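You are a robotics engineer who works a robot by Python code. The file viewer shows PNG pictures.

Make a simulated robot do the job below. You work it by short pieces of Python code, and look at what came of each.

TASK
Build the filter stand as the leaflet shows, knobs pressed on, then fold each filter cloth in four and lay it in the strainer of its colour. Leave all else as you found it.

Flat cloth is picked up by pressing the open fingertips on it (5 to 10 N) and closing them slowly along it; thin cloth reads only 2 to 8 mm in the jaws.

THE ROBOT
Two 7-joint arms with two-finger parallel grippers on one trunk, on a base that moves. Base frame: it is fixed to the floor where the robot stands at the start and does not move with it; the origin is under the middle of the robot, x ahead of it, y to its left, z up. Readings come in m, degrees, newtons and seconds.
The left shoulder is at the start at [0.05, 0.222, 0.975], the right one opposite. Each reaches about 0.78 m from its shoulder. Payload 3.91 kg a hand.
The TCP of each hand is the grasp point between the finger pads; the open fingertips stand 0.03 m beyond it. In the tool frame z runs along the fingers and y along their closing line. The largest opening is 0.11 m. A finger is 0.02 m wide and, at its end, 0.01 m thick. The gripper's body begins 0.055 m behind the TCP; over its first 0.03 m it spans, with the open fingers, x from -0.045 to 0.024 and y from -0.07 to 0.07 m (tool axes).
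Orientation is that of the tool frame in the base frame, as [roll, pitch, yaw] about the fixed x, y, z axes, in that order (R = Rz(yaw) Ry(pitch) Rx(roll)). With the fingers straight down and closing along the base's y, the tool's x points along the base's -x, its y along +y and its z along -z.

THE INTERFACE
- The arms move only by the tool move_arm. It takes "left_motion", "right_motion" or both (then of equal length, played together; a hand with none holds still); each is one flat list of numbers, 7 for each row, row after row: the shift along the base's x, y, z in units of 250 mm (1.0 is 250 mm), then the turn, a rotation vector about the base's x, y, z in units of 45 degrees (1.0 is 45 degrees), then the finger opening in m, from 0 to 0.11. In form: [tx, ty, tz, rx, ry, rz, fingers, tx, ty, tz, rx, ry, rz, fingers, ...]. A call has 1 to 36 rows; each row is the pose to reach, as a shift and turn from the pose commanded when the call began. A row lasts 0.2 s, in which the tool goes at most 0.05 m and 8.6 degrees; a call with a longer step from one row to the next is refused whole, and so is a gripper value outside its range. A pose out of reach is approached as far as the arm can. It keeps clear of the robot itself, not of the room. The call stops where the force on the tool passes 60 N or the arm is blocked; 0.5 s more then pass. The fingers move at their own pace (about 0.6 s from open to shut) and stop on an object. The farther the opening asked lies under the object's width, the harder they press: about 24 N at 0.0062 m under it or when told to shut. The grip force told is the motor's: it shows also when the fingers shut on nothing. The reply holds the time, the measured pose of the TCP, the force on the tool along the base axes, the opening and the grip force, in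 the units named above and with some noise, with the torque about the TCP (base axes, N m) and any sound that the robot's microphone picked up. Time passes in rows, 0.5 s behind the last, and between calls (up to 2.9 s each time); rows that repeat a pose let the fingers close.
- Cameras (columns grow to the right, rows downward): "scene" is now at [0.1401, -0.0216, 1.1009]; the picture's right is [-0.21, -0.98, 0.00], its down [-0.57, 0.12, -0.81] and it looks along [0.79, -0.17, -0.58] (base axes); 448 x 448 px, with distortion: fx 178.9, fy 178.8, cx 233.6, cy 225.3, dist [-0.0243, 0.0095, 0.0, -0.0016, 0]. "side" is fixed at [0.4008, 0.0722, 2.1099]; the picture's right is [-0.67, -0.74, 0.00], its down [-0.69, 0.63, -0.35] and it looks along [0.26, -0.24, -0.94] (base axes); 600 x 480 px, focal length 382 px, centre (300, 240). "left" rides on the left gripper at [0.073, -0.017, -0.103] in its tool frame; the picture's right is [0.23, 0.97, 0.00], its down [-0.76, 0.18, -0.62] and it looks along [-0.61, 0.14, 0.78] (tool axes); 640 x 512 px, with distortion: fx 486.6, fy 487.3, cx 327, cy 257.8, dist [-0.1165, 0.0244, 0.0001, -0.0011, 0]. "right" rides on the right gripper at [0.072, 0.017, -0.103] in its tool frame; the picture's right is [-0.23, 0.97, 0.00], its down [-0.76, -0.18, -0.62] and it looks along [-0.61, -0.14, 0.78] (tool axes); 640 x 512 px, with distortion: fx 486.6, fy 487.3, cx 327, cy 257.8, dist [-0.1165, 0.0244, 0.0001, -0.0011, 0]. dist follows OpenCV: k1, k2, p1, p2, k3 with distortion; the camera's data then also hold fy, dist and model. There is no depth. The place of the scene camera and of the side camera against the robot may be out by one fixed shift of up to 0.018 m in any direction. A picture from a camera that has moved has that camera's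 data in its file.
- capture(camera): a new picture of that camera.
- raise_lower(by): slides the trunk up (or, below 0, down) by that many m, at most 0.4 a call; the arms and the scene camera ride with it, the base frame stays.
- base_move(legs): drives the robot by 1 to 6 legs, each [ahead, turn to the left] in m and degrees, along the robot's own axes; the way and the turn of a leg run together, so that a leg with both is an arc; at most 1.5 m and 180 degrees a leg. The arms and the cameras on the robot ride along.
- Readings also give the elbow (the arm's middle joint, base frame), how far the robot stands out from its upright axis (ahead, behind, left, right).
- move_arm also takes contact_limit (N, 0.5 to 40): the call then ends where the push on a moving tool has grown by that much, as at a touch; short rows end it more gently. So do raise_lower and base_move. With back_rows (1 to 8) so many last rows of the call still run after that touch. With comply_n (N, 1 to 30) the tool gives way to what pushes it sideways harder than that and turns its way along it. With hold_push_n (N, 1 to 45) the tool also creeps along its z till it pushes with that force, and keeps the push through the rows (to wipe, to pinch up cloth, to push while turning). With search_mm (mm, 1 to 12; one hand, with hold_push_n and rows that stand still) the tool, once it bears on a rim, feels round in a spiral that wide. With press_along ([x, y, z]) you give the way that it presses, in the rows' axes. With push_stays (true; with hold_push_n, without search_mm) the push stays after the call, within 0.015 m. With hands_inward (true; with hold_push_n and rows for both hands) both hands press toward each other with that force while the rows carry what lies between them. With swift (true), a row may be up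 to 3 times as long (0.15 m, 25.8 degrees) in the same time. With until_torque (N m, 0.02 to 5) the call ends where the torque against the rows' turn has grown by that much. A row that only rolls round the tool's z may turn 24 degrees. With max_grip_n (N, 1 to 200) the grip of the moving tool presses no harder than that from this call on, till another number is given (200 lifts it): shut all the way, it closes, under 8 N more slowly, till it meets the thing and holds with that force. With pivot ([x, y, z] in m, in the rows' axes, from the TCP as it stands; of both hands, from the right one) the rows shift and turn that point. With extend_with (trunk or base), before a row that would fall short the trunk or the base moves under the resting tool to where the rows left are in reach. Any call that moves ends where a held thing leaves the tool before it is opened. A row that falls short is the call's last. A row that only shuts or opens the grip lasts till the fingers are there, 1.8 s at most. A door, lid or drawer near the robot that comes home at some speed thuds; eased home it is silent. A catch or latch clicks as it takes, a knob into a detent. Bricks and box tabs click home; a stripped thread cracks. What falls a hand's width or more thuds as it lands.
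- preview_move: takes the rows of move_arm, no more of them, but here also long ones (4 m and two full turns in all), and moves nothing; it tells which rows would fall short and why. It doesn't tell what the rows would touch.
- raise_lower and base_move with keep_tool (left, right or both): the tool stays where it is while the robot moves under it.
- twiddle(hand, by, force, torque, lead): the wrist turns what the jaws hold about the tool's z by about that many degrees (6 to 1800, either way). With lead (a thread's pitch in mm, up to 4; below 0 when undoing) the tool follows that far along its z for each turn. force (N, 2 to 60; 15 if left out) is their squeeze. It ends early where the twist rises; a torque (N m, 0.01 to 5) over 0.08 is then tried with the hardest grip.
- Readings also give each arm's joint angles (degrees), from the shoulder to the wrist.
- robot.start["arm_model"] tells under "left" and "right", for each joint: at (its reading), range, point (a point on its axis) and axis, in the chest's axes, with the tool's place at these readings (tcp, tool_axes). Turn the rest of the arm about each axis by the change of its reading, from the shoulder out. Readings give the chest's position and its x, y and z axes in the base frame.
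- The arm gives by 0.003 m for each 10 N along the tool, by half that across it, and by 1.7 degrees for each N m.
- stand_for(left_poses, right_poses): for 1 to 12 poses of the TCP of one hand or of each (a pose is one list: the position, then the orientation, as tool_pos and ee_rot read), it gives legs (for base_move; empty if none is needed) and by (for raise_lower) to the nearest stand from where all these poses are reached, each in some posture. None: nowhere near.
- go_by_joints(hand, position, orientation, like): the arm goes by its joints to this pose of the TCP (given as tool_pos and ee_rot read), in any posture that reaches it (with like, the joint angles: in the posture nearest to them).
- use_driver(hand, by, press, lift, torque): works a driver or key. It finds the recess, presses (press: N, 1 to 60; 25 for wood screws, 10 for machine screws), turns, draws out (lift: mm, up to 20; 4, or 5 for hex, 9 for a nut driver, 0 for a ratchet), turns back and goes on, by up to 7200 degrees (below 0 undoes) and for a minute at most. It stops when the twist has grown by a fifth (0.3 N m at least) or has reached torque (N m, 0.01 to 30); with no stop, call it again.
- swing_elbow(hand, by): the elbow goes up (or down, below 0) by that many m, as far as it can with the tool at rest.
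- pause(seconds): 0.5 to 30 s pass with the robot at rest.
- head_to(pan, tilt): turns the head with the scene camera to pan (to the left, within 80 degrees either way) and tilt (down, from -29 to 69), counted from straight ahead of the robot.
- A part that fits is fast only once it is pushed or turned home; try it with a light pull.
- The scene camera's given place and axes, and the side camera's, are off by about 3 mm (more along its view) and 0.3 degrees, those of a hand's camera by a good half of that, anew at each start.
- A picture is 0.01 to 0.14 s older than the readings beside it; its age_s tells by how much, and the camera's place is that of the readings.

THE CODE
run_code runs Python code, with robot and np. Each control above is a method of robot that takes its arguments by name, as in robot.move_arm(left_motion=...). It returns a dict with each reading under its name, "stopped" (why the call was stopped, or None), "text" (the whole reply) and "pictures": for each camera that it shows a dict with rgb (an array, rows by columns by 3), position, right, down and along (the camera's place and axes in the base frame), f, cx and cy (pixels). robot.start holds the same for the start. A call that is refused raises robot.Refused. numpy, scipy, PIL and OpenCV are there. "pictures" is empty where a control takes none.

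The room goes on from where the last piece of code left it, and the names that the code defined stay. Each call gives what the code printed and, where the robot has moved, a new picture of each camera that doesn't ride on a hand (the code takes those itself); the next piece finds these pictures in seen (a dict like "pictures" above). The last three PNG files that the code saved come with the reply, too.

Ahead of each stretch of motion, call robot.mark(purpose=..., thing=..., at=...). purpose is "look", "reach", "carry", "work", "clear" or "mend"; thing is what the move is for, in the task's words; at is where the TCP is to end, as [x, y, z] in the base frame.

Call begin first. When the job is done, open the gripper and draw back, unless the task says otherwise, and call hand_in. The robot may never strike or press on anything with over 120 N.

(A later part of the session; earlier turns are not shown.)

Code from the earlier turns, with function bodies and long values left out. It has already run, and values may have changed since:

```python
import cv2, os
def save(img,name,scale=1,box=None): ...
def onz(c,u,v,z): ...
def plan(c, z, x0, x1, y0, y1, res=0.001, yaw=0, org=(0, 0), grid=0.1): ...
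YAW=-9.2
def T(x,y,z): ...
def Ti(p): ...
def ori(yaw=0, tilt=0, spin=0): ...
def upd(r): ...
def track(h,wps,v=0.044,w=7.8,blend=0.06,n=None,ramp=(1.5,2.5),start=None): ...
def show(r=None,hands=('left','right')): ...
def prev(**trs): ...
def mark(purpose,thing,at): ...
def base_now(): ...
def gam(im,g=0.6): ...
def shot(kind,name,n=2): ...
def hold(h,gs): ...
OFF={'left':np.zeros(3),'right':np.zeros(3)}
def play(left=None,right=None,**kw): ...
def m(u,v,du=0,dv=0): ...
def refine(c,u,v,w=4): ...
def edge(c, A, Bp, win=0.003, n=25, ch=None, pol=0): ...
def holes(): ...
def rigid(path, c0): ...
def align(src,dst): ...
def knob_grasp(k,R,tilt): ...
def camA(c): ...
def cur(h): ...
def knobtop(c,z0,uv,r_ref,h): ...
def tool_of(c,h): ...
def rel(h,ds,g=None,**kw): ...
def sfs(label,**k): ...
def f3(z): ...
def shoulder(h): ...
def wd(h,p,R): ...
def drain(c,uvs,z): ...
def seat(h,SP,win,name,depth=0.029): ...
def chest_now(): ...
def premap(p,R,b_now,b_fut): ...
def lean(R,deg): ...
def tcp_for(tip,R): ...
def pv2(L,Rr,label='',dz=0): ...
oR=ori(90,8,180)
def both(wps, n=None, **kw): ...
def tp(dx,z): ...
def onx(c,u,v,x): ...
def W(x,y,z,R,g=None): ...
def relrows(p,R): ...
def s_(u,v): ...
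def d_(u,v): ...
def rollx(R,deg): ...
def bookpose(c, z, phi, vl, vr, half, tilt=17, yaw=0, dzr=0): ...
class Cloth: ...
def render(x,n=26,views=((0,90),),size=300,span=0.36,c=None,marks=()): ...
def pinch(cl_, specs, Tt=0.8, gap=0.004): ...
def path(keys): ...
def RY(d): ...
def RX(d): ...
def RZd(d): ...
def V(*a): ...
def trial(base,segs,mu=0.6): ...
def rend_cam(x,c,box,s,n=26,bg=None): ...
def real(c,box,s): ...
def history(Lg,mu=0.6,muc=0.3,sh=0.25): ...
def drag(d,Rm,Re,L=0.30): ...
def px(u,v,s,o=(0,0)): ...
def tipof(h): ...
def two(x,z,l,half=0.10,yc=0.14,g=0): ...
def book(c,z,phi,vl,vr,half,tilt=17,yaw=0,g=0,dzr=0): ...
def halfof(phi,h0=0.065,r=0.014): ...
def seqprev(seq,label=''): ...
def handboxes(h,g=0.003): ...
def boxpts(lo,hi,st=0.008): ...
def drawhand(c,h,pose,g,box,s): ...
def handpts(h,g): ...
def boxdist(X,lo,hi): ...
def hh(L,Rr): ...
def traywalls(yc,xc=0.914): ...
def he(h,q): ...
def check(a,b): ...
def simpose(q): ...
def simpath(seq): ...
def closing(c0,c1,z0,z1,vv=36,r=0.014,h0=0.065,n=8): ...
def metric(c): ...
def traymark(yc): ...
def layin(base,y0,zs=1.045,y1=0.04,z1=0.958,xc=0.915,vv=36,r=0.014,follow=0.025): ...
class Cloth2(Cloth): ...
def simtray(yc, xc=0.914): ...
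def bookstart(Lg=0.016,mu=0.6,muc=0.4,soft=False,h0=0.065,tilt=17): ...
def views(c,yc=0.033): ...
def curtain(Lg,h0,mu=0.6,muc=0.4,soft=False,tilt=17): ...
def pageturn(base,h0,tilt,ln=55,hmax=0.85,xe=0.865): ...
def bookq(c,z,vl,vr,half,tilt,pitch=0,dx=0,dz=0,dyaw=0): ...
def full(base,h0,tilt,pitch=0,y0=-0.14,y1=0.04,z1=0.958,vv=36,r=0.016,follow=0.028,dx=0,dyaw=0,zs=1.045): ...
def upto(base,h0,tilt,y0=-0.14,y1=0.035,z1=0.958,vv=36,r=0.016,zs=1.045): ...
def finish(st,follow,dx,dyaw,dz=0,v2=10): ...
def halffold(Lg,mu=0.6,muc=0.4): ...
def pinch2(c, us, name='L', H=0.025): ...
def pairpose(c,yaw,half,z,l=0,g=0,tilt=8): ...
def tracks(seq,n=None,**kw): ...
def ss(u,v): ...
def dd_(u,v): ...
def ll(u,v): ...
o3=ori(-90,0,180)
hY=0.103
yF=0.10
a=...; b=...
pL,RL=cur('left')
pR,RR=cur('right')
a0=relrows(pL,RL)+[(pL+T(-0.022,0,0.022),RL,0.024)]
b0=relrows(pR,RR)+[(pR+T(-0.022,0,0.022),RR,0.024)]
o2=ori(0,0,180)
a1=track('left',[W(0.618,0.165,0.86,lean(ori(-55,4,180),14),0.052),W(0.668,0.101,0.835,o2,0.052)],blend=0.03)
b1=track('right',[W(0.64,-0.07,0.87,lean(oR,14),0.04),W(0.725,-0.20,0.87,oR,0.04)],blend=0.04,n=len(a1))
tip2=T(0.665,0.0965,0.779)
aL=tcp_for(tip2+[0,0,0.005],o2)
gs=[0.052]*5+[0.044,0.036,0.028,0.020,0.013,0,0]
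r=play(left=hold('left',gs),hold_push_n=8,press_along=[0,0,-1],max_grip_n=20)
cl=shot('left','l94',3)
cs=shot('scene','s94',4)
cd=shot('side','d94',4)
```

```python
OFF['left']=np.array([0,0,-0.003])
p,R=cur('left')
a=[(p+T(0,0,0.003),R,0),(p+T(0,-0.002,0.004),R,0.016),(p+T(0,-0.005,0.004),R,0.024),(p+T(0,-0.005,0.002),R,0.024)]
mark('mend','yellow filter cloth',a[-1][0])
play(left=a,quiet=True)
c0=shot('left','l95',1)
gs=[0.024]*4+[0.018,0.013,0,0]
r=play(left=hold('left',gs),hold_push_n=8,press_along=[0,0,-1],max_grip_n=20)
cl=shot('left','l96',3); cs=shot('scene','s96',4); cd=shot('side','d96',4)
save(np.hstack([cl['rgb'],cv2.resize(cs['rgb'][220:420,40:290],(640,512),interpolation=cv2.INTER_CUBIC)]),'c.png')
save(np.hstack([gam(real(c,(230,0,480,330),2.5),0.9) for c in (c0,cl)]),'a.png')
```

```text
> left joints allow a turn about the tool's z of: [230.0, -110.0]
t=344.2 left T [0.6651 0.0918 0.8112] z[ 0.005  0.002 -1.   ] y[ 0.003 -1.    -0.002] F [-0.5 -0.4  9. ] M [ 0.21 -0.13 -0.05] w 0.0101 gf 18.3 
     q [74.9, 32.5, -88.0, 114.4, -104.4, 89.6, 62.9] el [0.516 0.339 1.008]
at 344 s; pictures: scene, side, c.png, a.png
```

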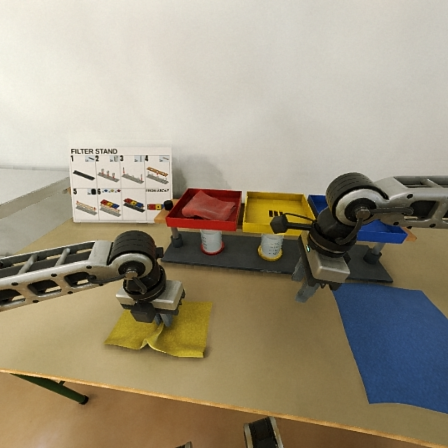

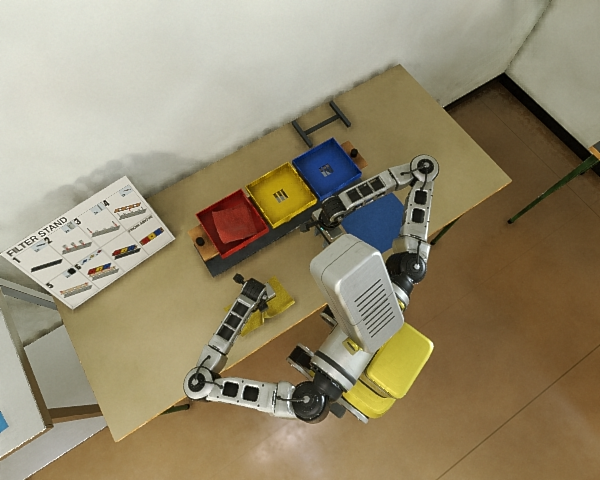

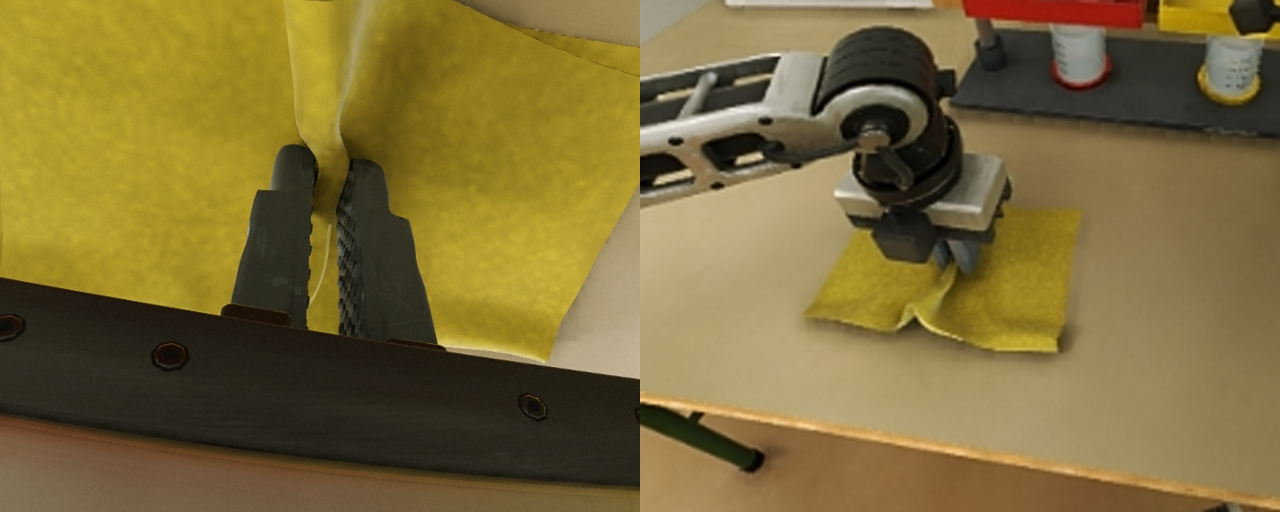

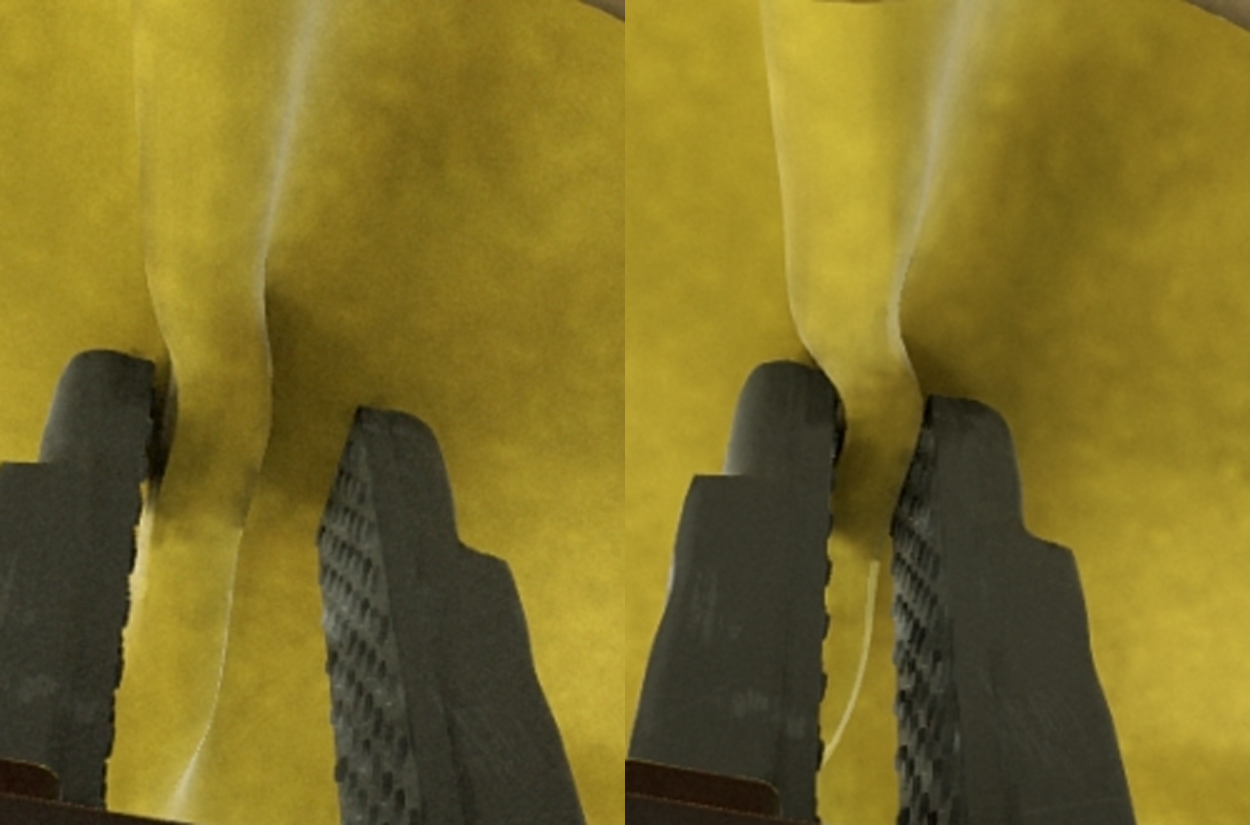

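```python
OFF['left']=np.array([0,0,-0.003])
a=track('left',[W(0.665,0.093,0.824,o2,0)],n=5)
mark('work','yellow filter cloth',a[-1][0])
play(left=a)
cl=shot('left','l97',3); cs=shot('scene','s97',5); cd=shot('side','d97',5)
save(gam(cl['rgb'],0.9),'a.png',2,box=(0,0,640,380))
save(np.hstack([real(cs,(90,275,230,375),5),real(cd,(225,270,300,341),7)[:500] if False else cv2.resize(real(cd,(225,270,305,345),1),(533,500),interpolation=cv2.INTER_CUBIC)]),'b.png')
```

```text
> left joints allow a turn about the tool's z of: [230.0, -110.0]
t=345.6 left T [0.6646 0.093  0.8537] z[-0.007 -0.009 -1.   ] y[ 0.002 -1.     0.009] F [-0.8 -1.2 -0.3] M [ 0.21 -0.12 -0.11] w 0.0095 gf 16.8 
     q [78.9, 32.9, -84.0, 115.6, -97.8, 93.7, 63.2] el [0.519 0.341 1.027]
at 346 s; pictures: scene, side, a.png, b.png
```

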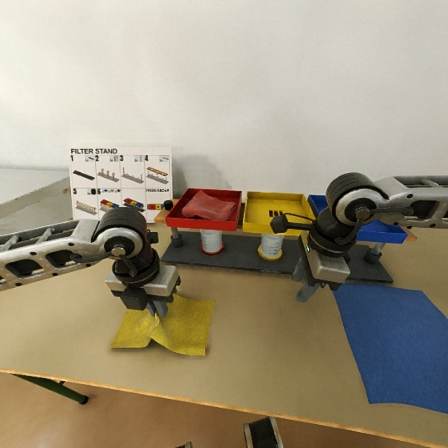

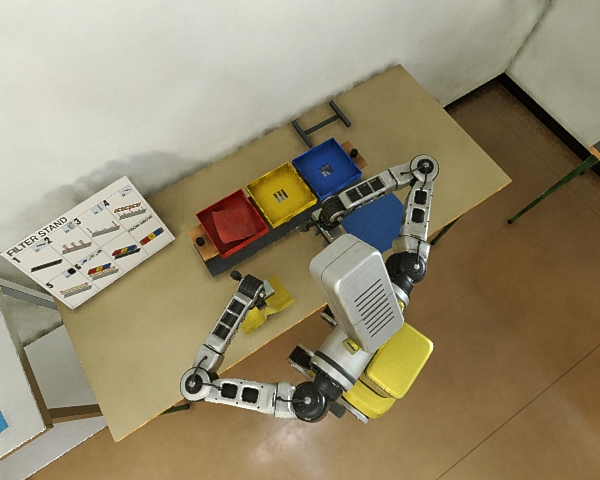

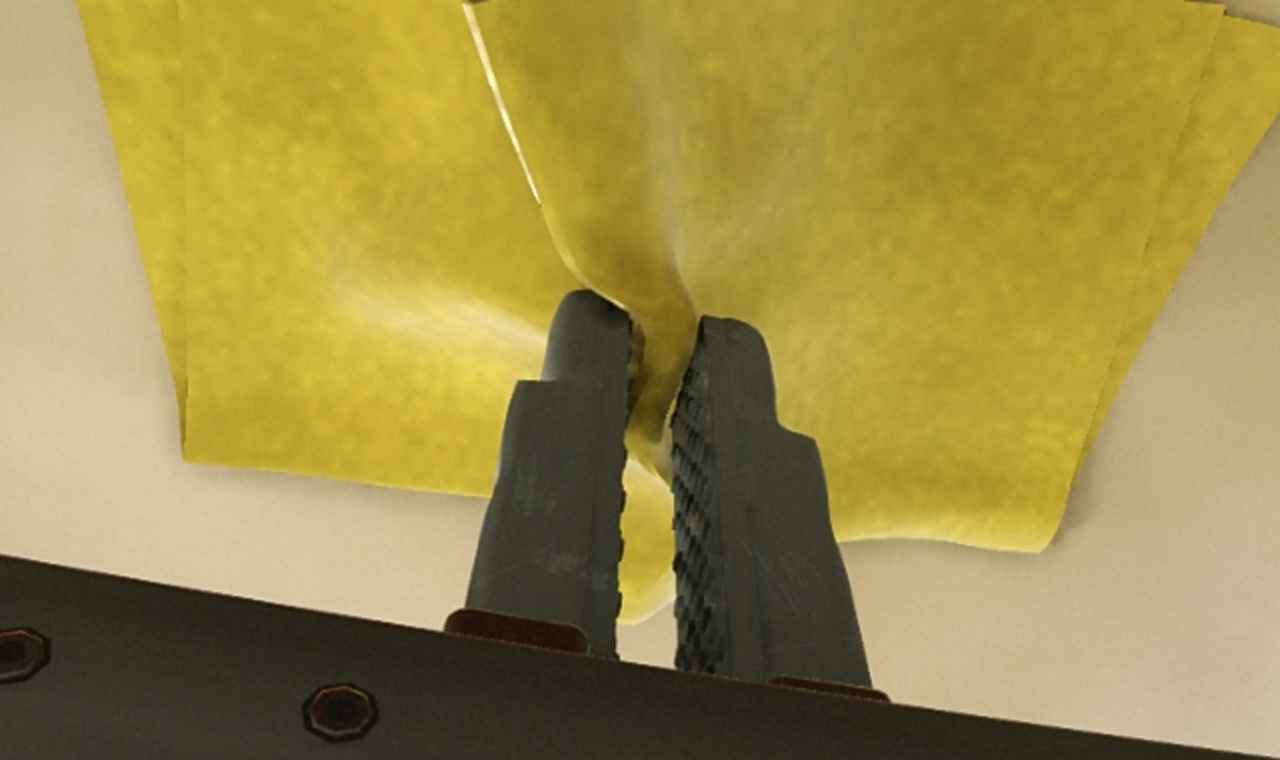

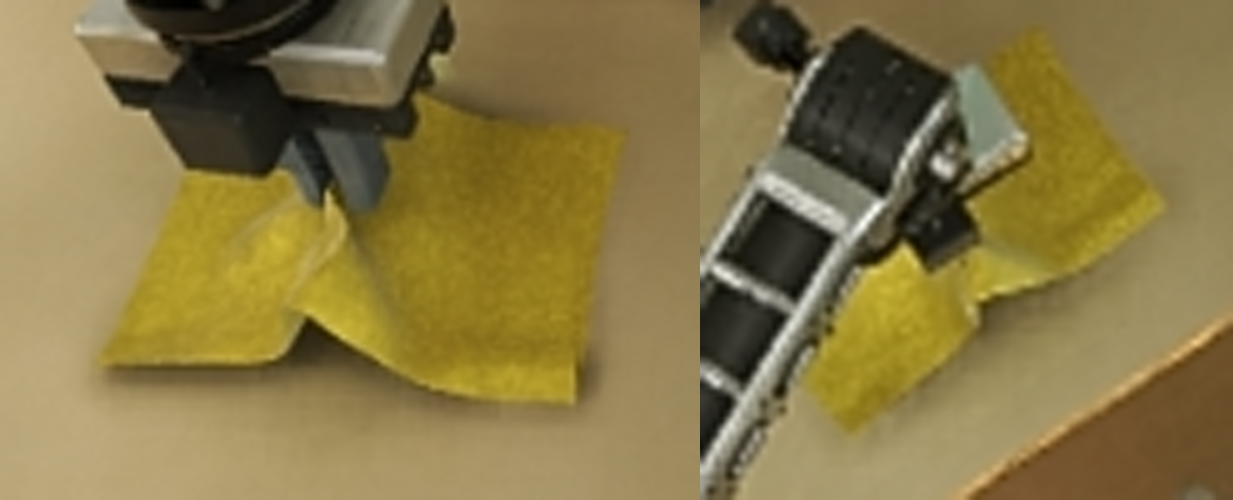

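```python
a=track('left',[W(0.665,0.0918,0.7845,o2,0)],n=5)
mark('mend','yellow filter cloth',a[-1][0])
play(left=a,quiet=True)
c0=shot('left','l98',2)
gs=[0]*4+[0.02,0.032,0.044,0.056,0.066]
r=play(left=hold('left',gs),hold_push_n=7,press_along=[0,0,-1])
cl=shot('left','l99',3); cs=shot('scene','s99',4); cd=shot('side','d99',4)
save(np.hstack([c0['rgb'],cl['rgb']]),'c.png')
save(np.hstack([plan(c,0.782,0.54,0.80,-0.07,0.26,0.0007,yaw=YAW,grid=0.05) for c in (cl,cs,cd)]),'b.png')
save(real(cs,(80,275,240,375),6),'a.png')
```

```text
> left joints allow a turn about the tool's z of: [230.0, -110.0]
t=354.6 left T [0.6657 0.0912 0.8113] z[ 0.007  0.002 -1.   ] y[-0.005 -1.    -0.002] F [-0.5 -1.9  8.5] M [ 0.18 -0.04 -0.07] w 0.0655 gf 0.2 
     q [74.6, 32.4, -87.6, 114.3, -104.6, 89.8, 62.4] el [0.517 0.338 1.006]
at 355 s; pictures: scene, side, c.png, b.png, a.png
```

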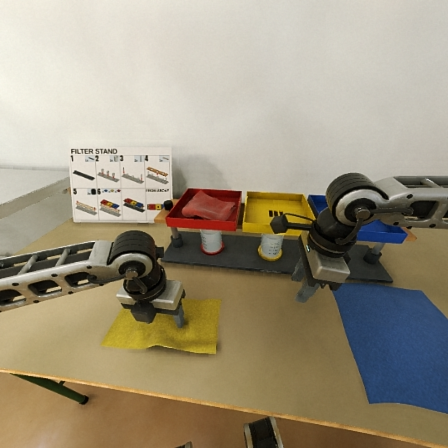

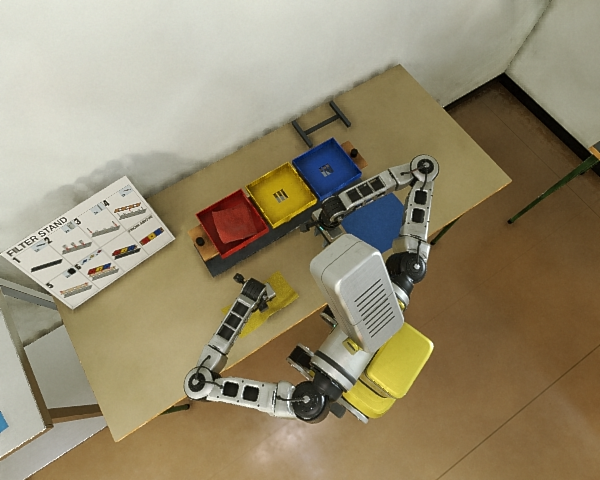

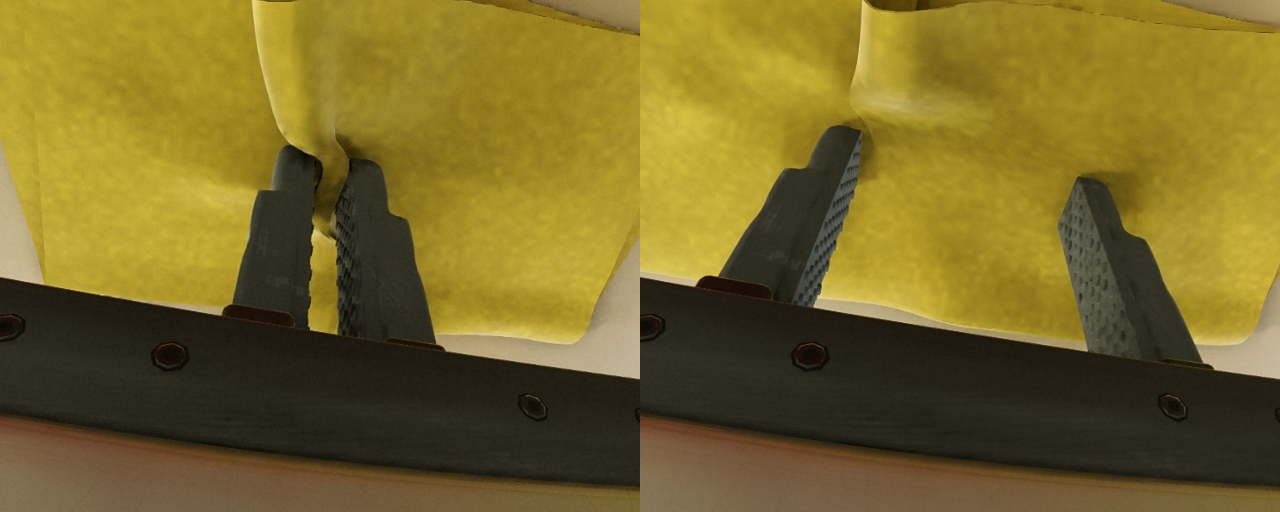

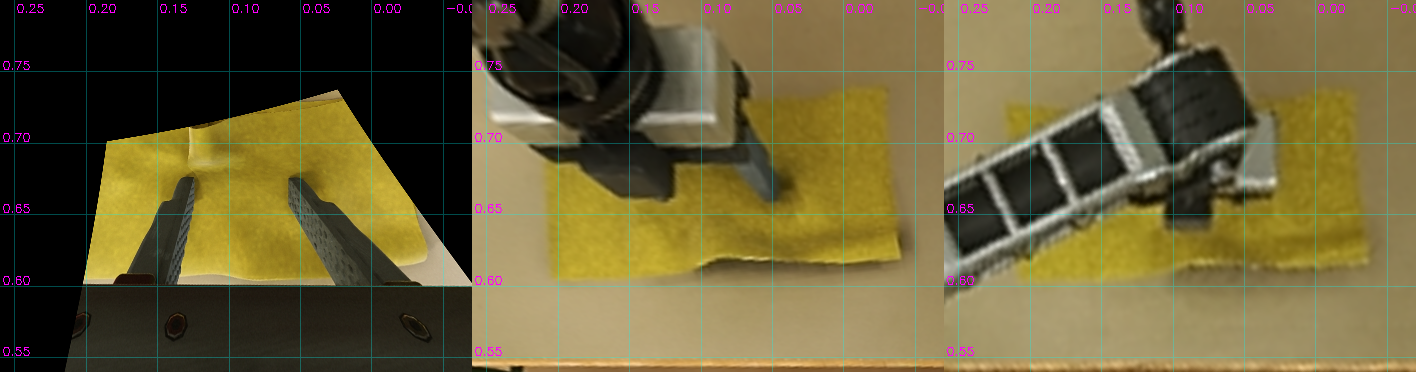

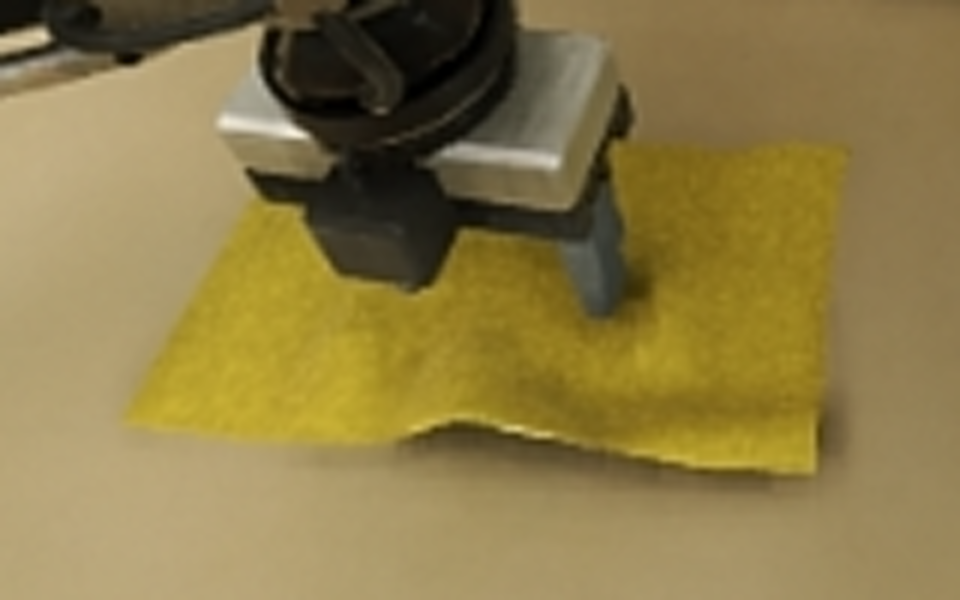

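```python
OFF['left']=np.array([0,0,-0.003])
p,R=cur('left')
gs=[0.066]*2+[0.056,0.046,0.036,0.028,0.020,0.013,0,0]
mark('work','yellow filter cloth',p)
r=play(left=[(p+OFF['left'],R,g) for g in gs],hold_push_n=8,press_along=[0,0,-1],max_grip_n=200)
cl=shot('left','l100',3); cs=shot('scene','s100',4); cd=shot('side','d100',4)
save(np.hstack([cl['rgb'],cv2.resize(cs['rgb'][220:420,40:290],(640,512),interpolation=cv2.INTER_CUBIC)]),'c.png')
save(gam(cl['rgb'],0.9),'a.png',3,box=(200,0,480,330))
```

```text
> left joints allow a turn about the tool's z of: [230.0, -110.0]
t=362.8 left T [0.6656 0.0912 0.8114] z[ 0.005  0.003 -1.   ] y[-0.003 -1.    -0.003] F [-0.2 -0.1  7.7] M [ 0.2  -0.22 -0.05] w 0.0034 gf 5.9 
     q [74.6, 32.3, -87.6, 114.3, -104.5, 90.0, 62.5] el [0.517 0.338 1.006]
at 363 s; pictures: scene, side, c.png, a.png
```

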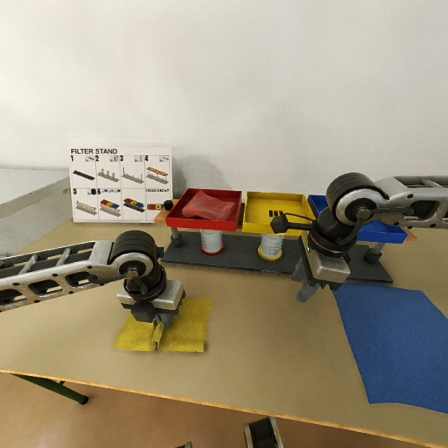

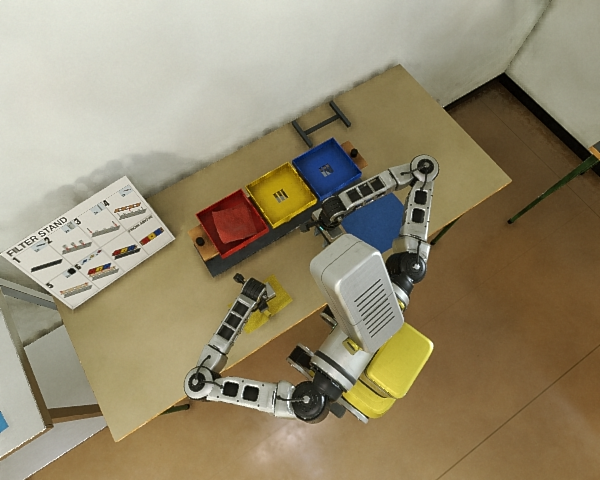

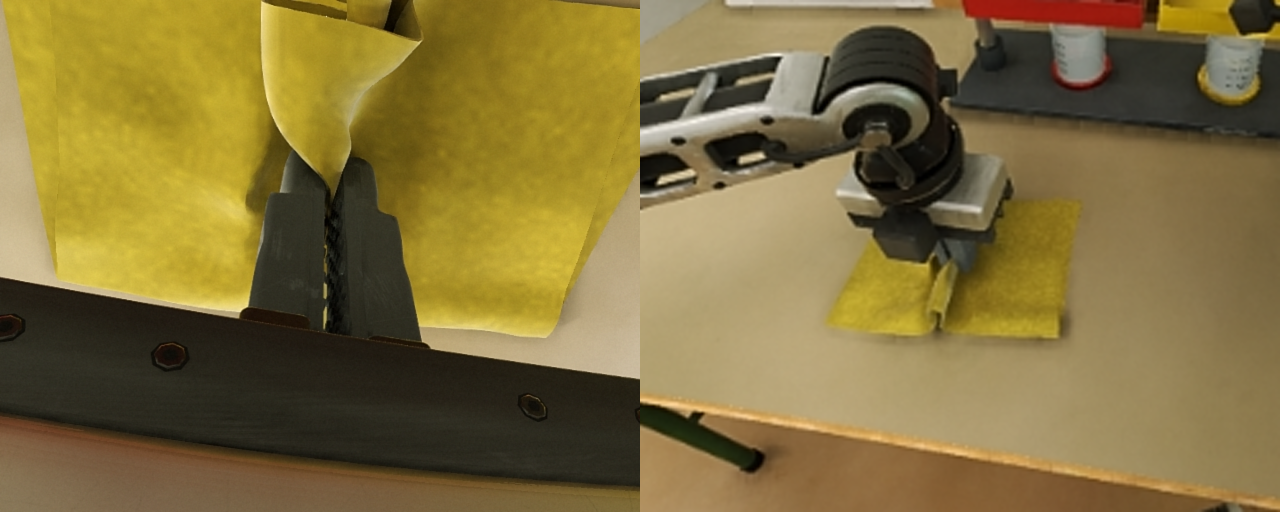

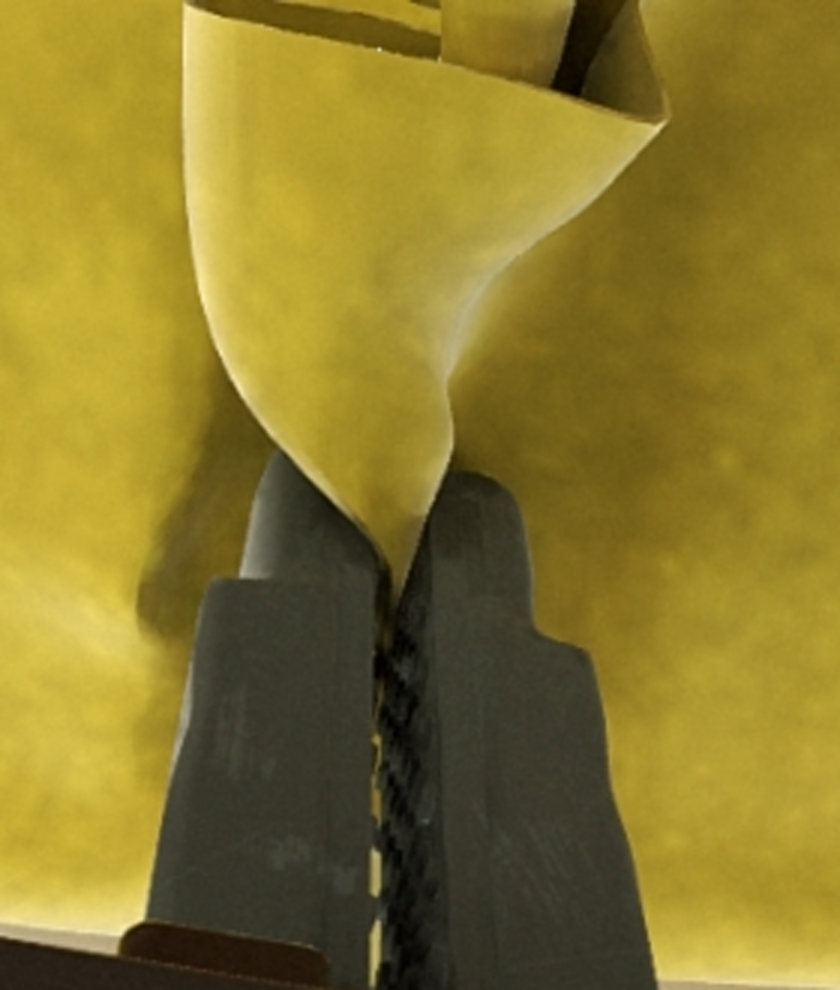

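```python
OFF['left']=np.array([0,0,-0.003])
a=track('left',[W(0.665,0.091,0.852,o2,0)],n=7,ramp=(3,2.5))
mark('work','yellow filter cloth',a[-1][0])
play(left=a,max_grip_n=20)
cl=shot('left','l101',3); cs=shot('scene','s101',4)
save(np.hstack([cl['rgb'],real(cs,(80,240,240,368),4)]),'c.png')
save(gam(cl['rgb'],0.9),'a.png',3,box=(170,0,500,300))
```

```text
> left joints allow a turn about the tool's z of: [230.0, -110.0]
t=364.5 left T [0.6644 0.0913 0.8816] z[-0.003  0.002 -1.   ] y[-0.005 -1.    -0.002] F [ 0.2 -2.  -0.8] M [ 0.33 -0.02 -0.05] w 0.0027 gf 23.5 
     q [81.4, 32.1, -81.2, 116.1, -94.6, 97.1, 63.9] el [0.523 0.34  1.039]
at 365 s; pictures: scene, side, c.png, a.png
```

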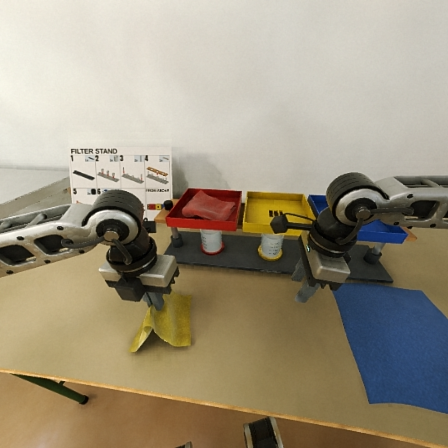

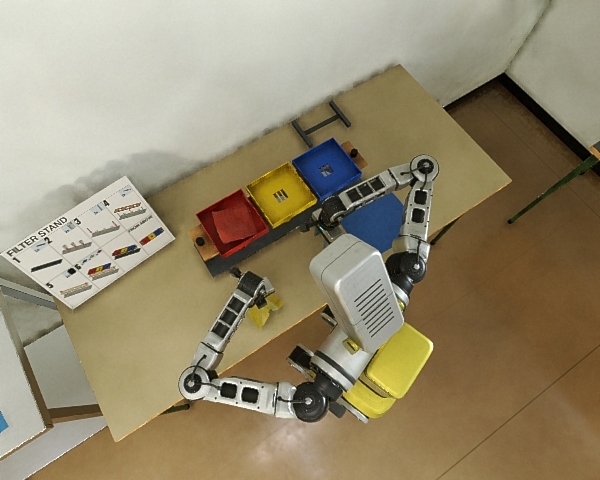

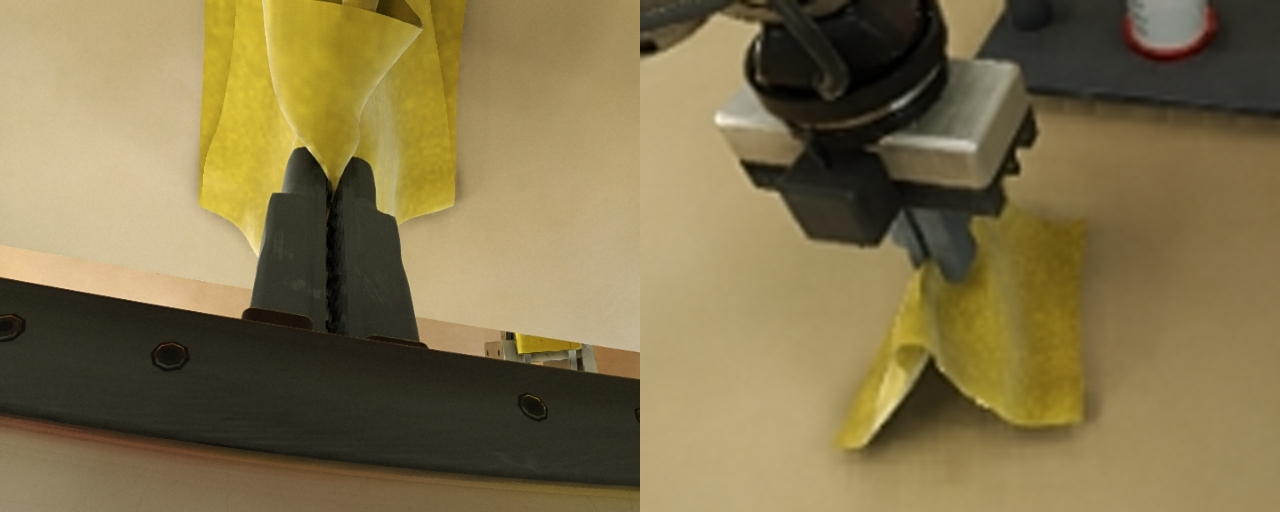

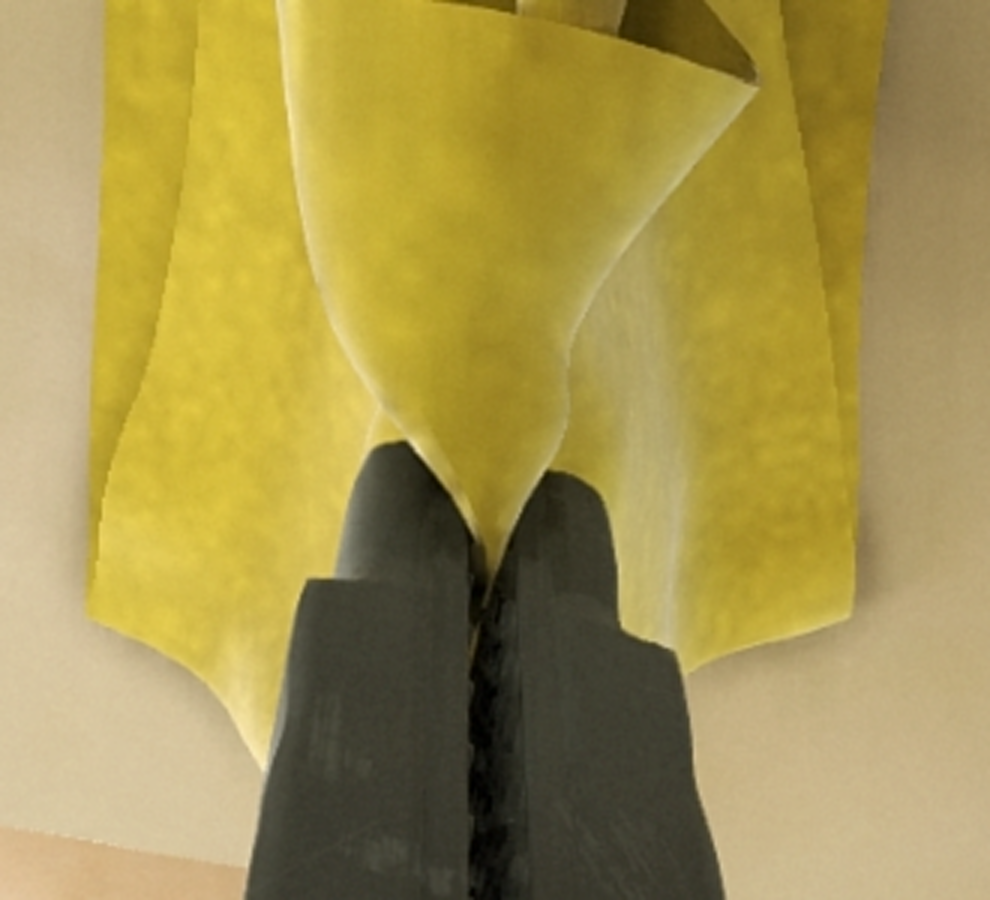

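```python
bn=base_now();print(bn)
def pm(w,hf): 
    p,R=premap(w[0],w[1],bn,(bn[0],bn[1],hf));return (p,R,0)
def laypath(y,sg):
    oo=ori(90*sg,0,180)
    return [W(0.88,y,1.10,lean(oo,42),0),W(0.995,y,1.085,lean(oo,48),0)],[W(0.99,y,1.048,lean(oo,50),0),W(0.93,y,1.003,lean(oo,56),0),W(0.878,y,0.980,lean(oo,60),0)]
for hf in (-19,-23):
    c1,l1=laypath(-0.160,-1)
    w=[W(0.665,0.091,0.95,o2,0)]+[pm(x,hf) for x in [W(0.76,-0.15,1.10,lean(ori(-70,0,180),25),0)]+c1+l1+[W(0.81,-0.16,1.03,lean(o3,60),0)]]
    cB=(0.702,-0.443);hB=0.103;yB=-0.33
    seq=[pairpose(cB,0,hB,0.83),pairpose(cB,0,hB,0.78),pairpose(cB,0,hB,0.86,3),pairpose((0.745,yB),0,hB,0.905,10),pairpose((0.722,yB),0,hB,0.885,13),pairpose((0.642,yB),0,hB,0.808,22),pairpose((0.618,yB),0,hB,0.793,25),pairpose((0.595,yB),0,hB,0.815,25)]
    pr=(*cur('right'),0)
    pv2(w+[pm(q[0],hf) for q in seq],[pr]*len(w)+[pm(q[1],hf) for q in seq],f'{hf}')
```

```text
(np.float64(0.3487534150968207), np.float64(-0.10549798793486402), 19.2)
-19 every row is in reach
-23 every row is in reach
at 365 s; pictures: scene, side
```

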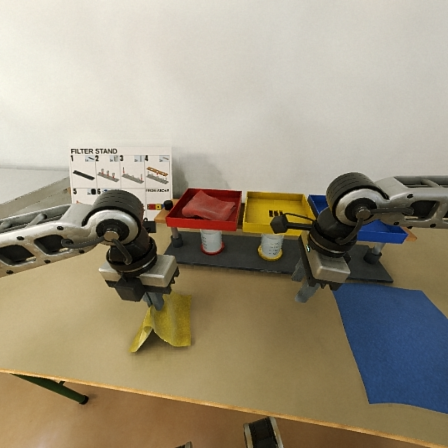

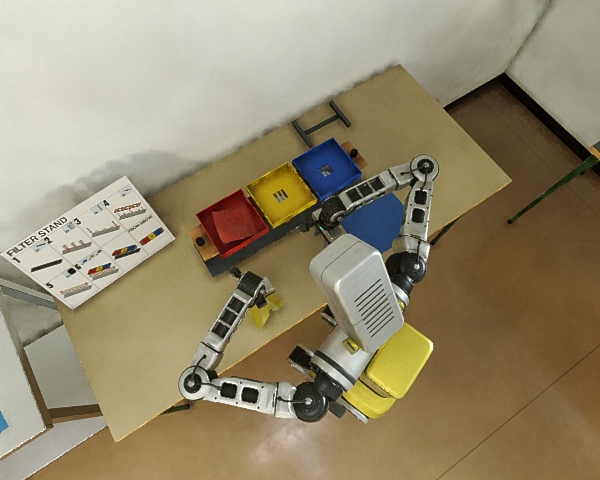

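```python
tgt=pm(W(0.76,-0.15,1.10,lean(ori(-70,0,180),25),0),-19)
a=track('left',[W(0.665,0.091,0.96,o2,0),tgt],v=0.03,w=6,ramp=(2,4))
check(a,[(*cur('right'),0.04)]);r=prev(left=a)
mark('carry','yellow filter cloth',T(0.85,-0.16,0.995))
play(left=a)
cl=shot('left','l102',1)
r=upd(robot.base_move(legs=[[0,-38.2]]));show(r);print(base_now())
cl2=shot('left','l103',1); cs=shot('scene','s103',3); cd=shot('side','d103',3)
save(np.hstack([cl['rgb'],cl2['rgb']]),'a.png'); save(cs,'b.png',2)
```

```text
min hand-hand, L-stand, L-table, R-stand, R-table [0.1408 0.0617 0.0799 0.0308 0.0897] rows [2 0 0 0 0]
PREVIEW {'left': 13} every row is in reach
  > left joints allow a turn about the tool's z of: [200.0, -150.0]
t=367.4 left T [0.6896 0.1064 1.1273] z[ 0.329  0.262 -0.907] y[-0.449 -0.802 -0.394] F [-0.  -1.   0.1] M [ 0.16 -0.1  -0.03] w 0.0027 gf 24.1 
     q [130.3, 27.2, -90.2, 106.0, -75.2, 101.0, 27.2] el [0.482 0.301 1.252]
t=369.8 left T [ 0.7471 -0.1501  1.1271] z[ 0.421  0.    -0.907] y[-0.851 -0.348 -0.394] F [-0.1 -0.4  0.3] M [ 0.1  -0.14  0.05] w 0.0027 gf 23.9 
     q [130.2, 27.2, -90.0, 106.1, -75.3, 100.9, 26.9] el [0.705 0.131 1.251]
t=369.8 right T [ 0.5833 -0.4153  0.8998] z[ 0.087  0.111 -0.99 ] y[ 0.788 -0.616 -0.   ] F [-0.5 -0.8  0.5] M [-0.15  0.09  0.02] w 0.0398 gf 0.1 
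     q [111.3, 68.1, -110.3, 133.8, -83.6, 76.3, -7.3] el [ 0.351 -0.626  1.115]
(np.float64(0.34789212023259297), np.float64(-0.10330751511904207), -19.1)
at 370 s; pictures: scene, side, a.png, b.png
```

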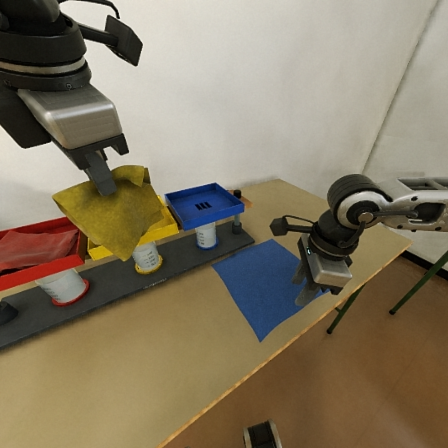

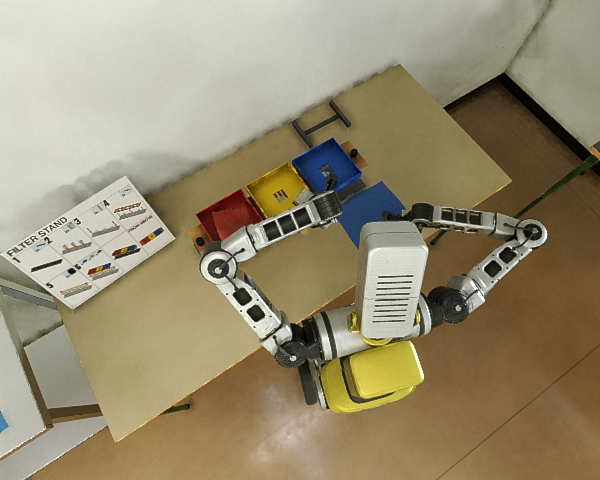

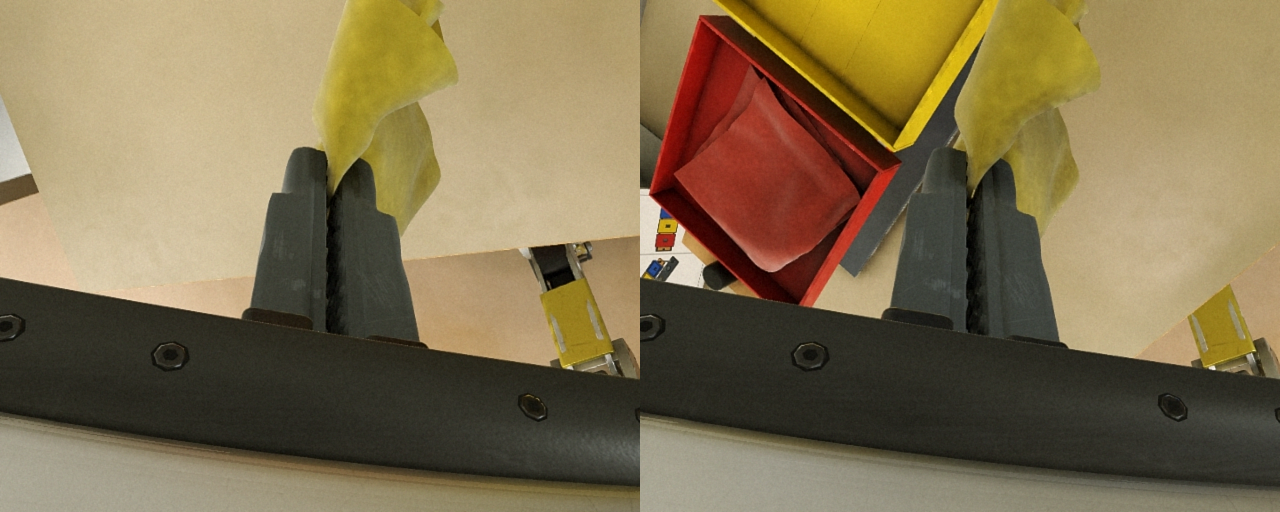

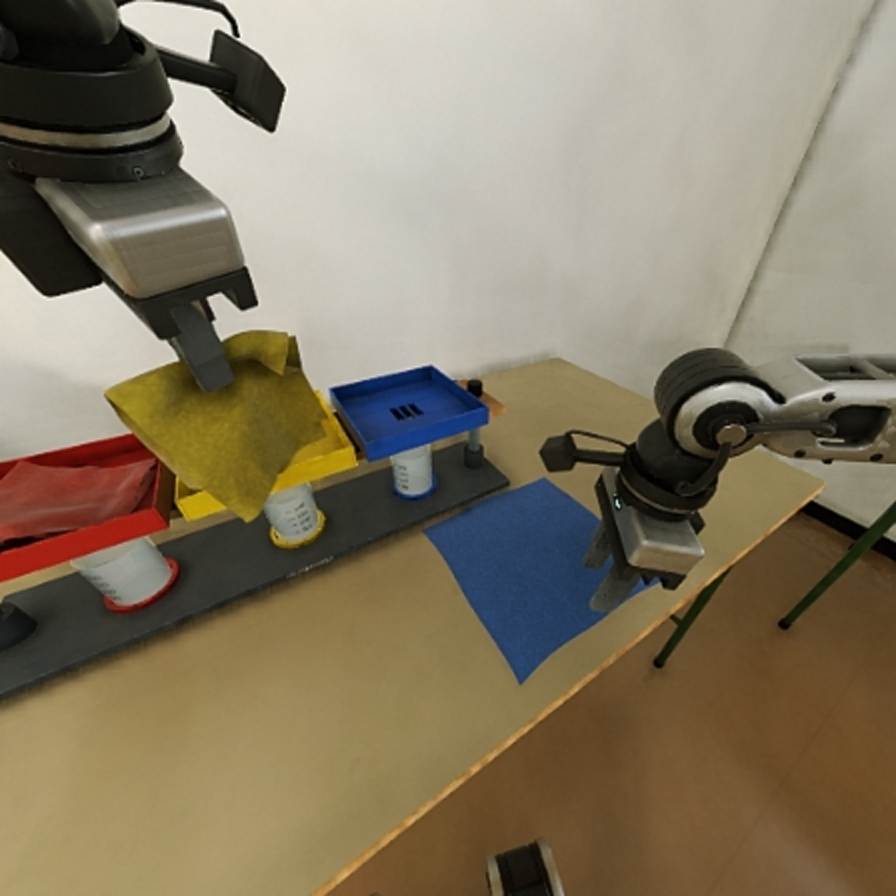

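```python
cl=shot('left','l104',4)
for u,v in [(59,15),(261,168),(10,195),(256,151)]: print(Ti(onz(cl,u,v,0.963)).round(4))
save(gam(cl['rgb'],0.7),'a.png',3.5,box=(0,0,290,310))
save(np.hstack([gam(plan(c,0.95,0.80,1.03,-0.08,0.15,0.0004,yaw=YAW,grid=0.05),0.7) for c in (cl,cd)]),'b.png')
```

```text
[ 1.002  -0.0539  0.963 ]
[ 0.8171 -0.0651  0.963 ]
[0.9997 0.1198 0.963 ]
[ 0.8259 -0.0721  0.963 ]
at 370 s; pictures: a.png, b.png
```

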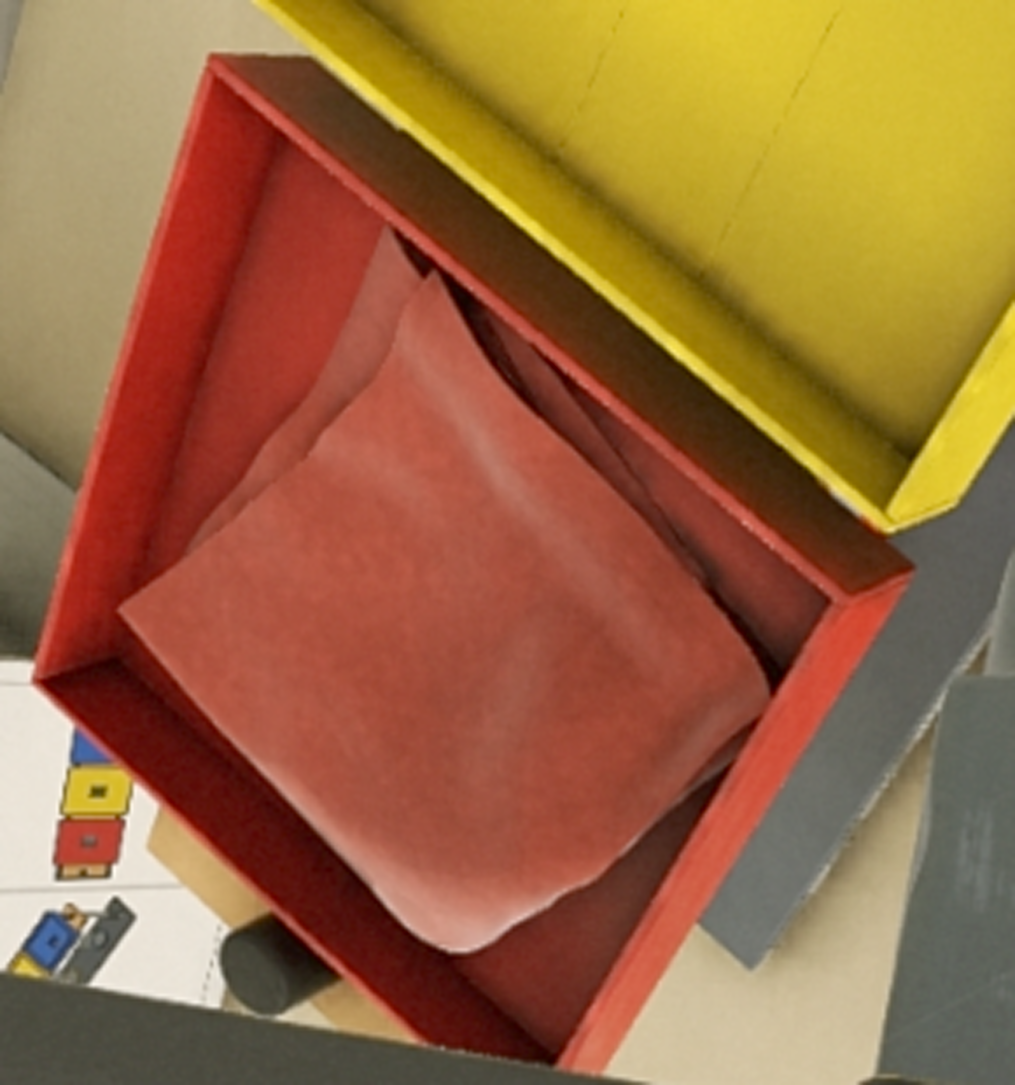

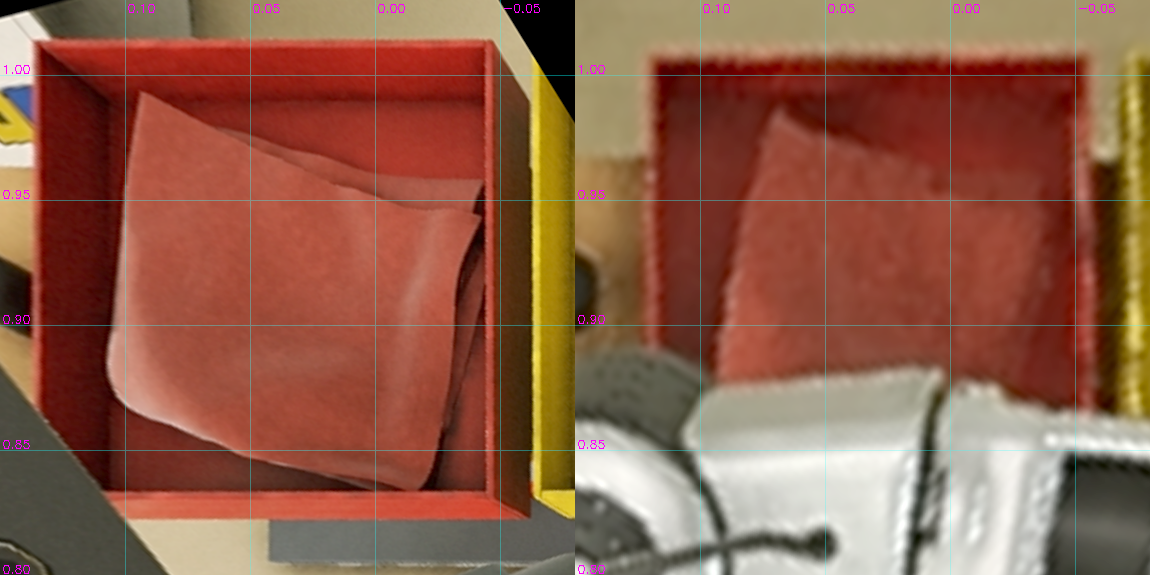

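```python
c1,l1=laypath(-0.158,-1)
l1[-1]=W(0.882,-0.158,0.979,lean(o3,60),0)
a=track('left',c1,v=0.034,w=6,ramp=(2,5));a2=track('left',l1,v=0.016,start=a[-1],blend=0.02)
d=check(a+a2+[(*a2[-1][:2],0.018)],[(*cur('right'),0.04)]);r=prev(left=a+a2)
if 'every row' in r['text']:
    play(left=a)
    cl=shot('left','l105',1); cs=shot('scene','s105',2)
    save(np.hstack([gam(cl['rgb'],0.9),real(cs,(40,110,200,238),4)]),'a.png')
```

```text
min hand-hand, L-stand, L-table, R-stand, R-table [0.1356 0.0114 0.1819 0.1648 0.0897] rows [23 24 23  0  0]
PREVIEW {'left': 24} every row is in reach
  > left joints allow a turn about the tool's z of: [160.0, -210.0]
t=372.5 left T [ 0.9726 -0.1582  1.1047] z[ 0.743  0.001 -0.669] y[-0.669  0.001 -0.743] F [-1.1 -1.6  0.5] M [ 0.2  -0.19  0.19] w 0.0027 gf 23.6 
     q [119.6, 25.3, -103.7, 82.3, -110.1, 80.4, -13.6] el [0.735 0.112 1.207]
at 373 s; pictures: scene, side, a.png
```

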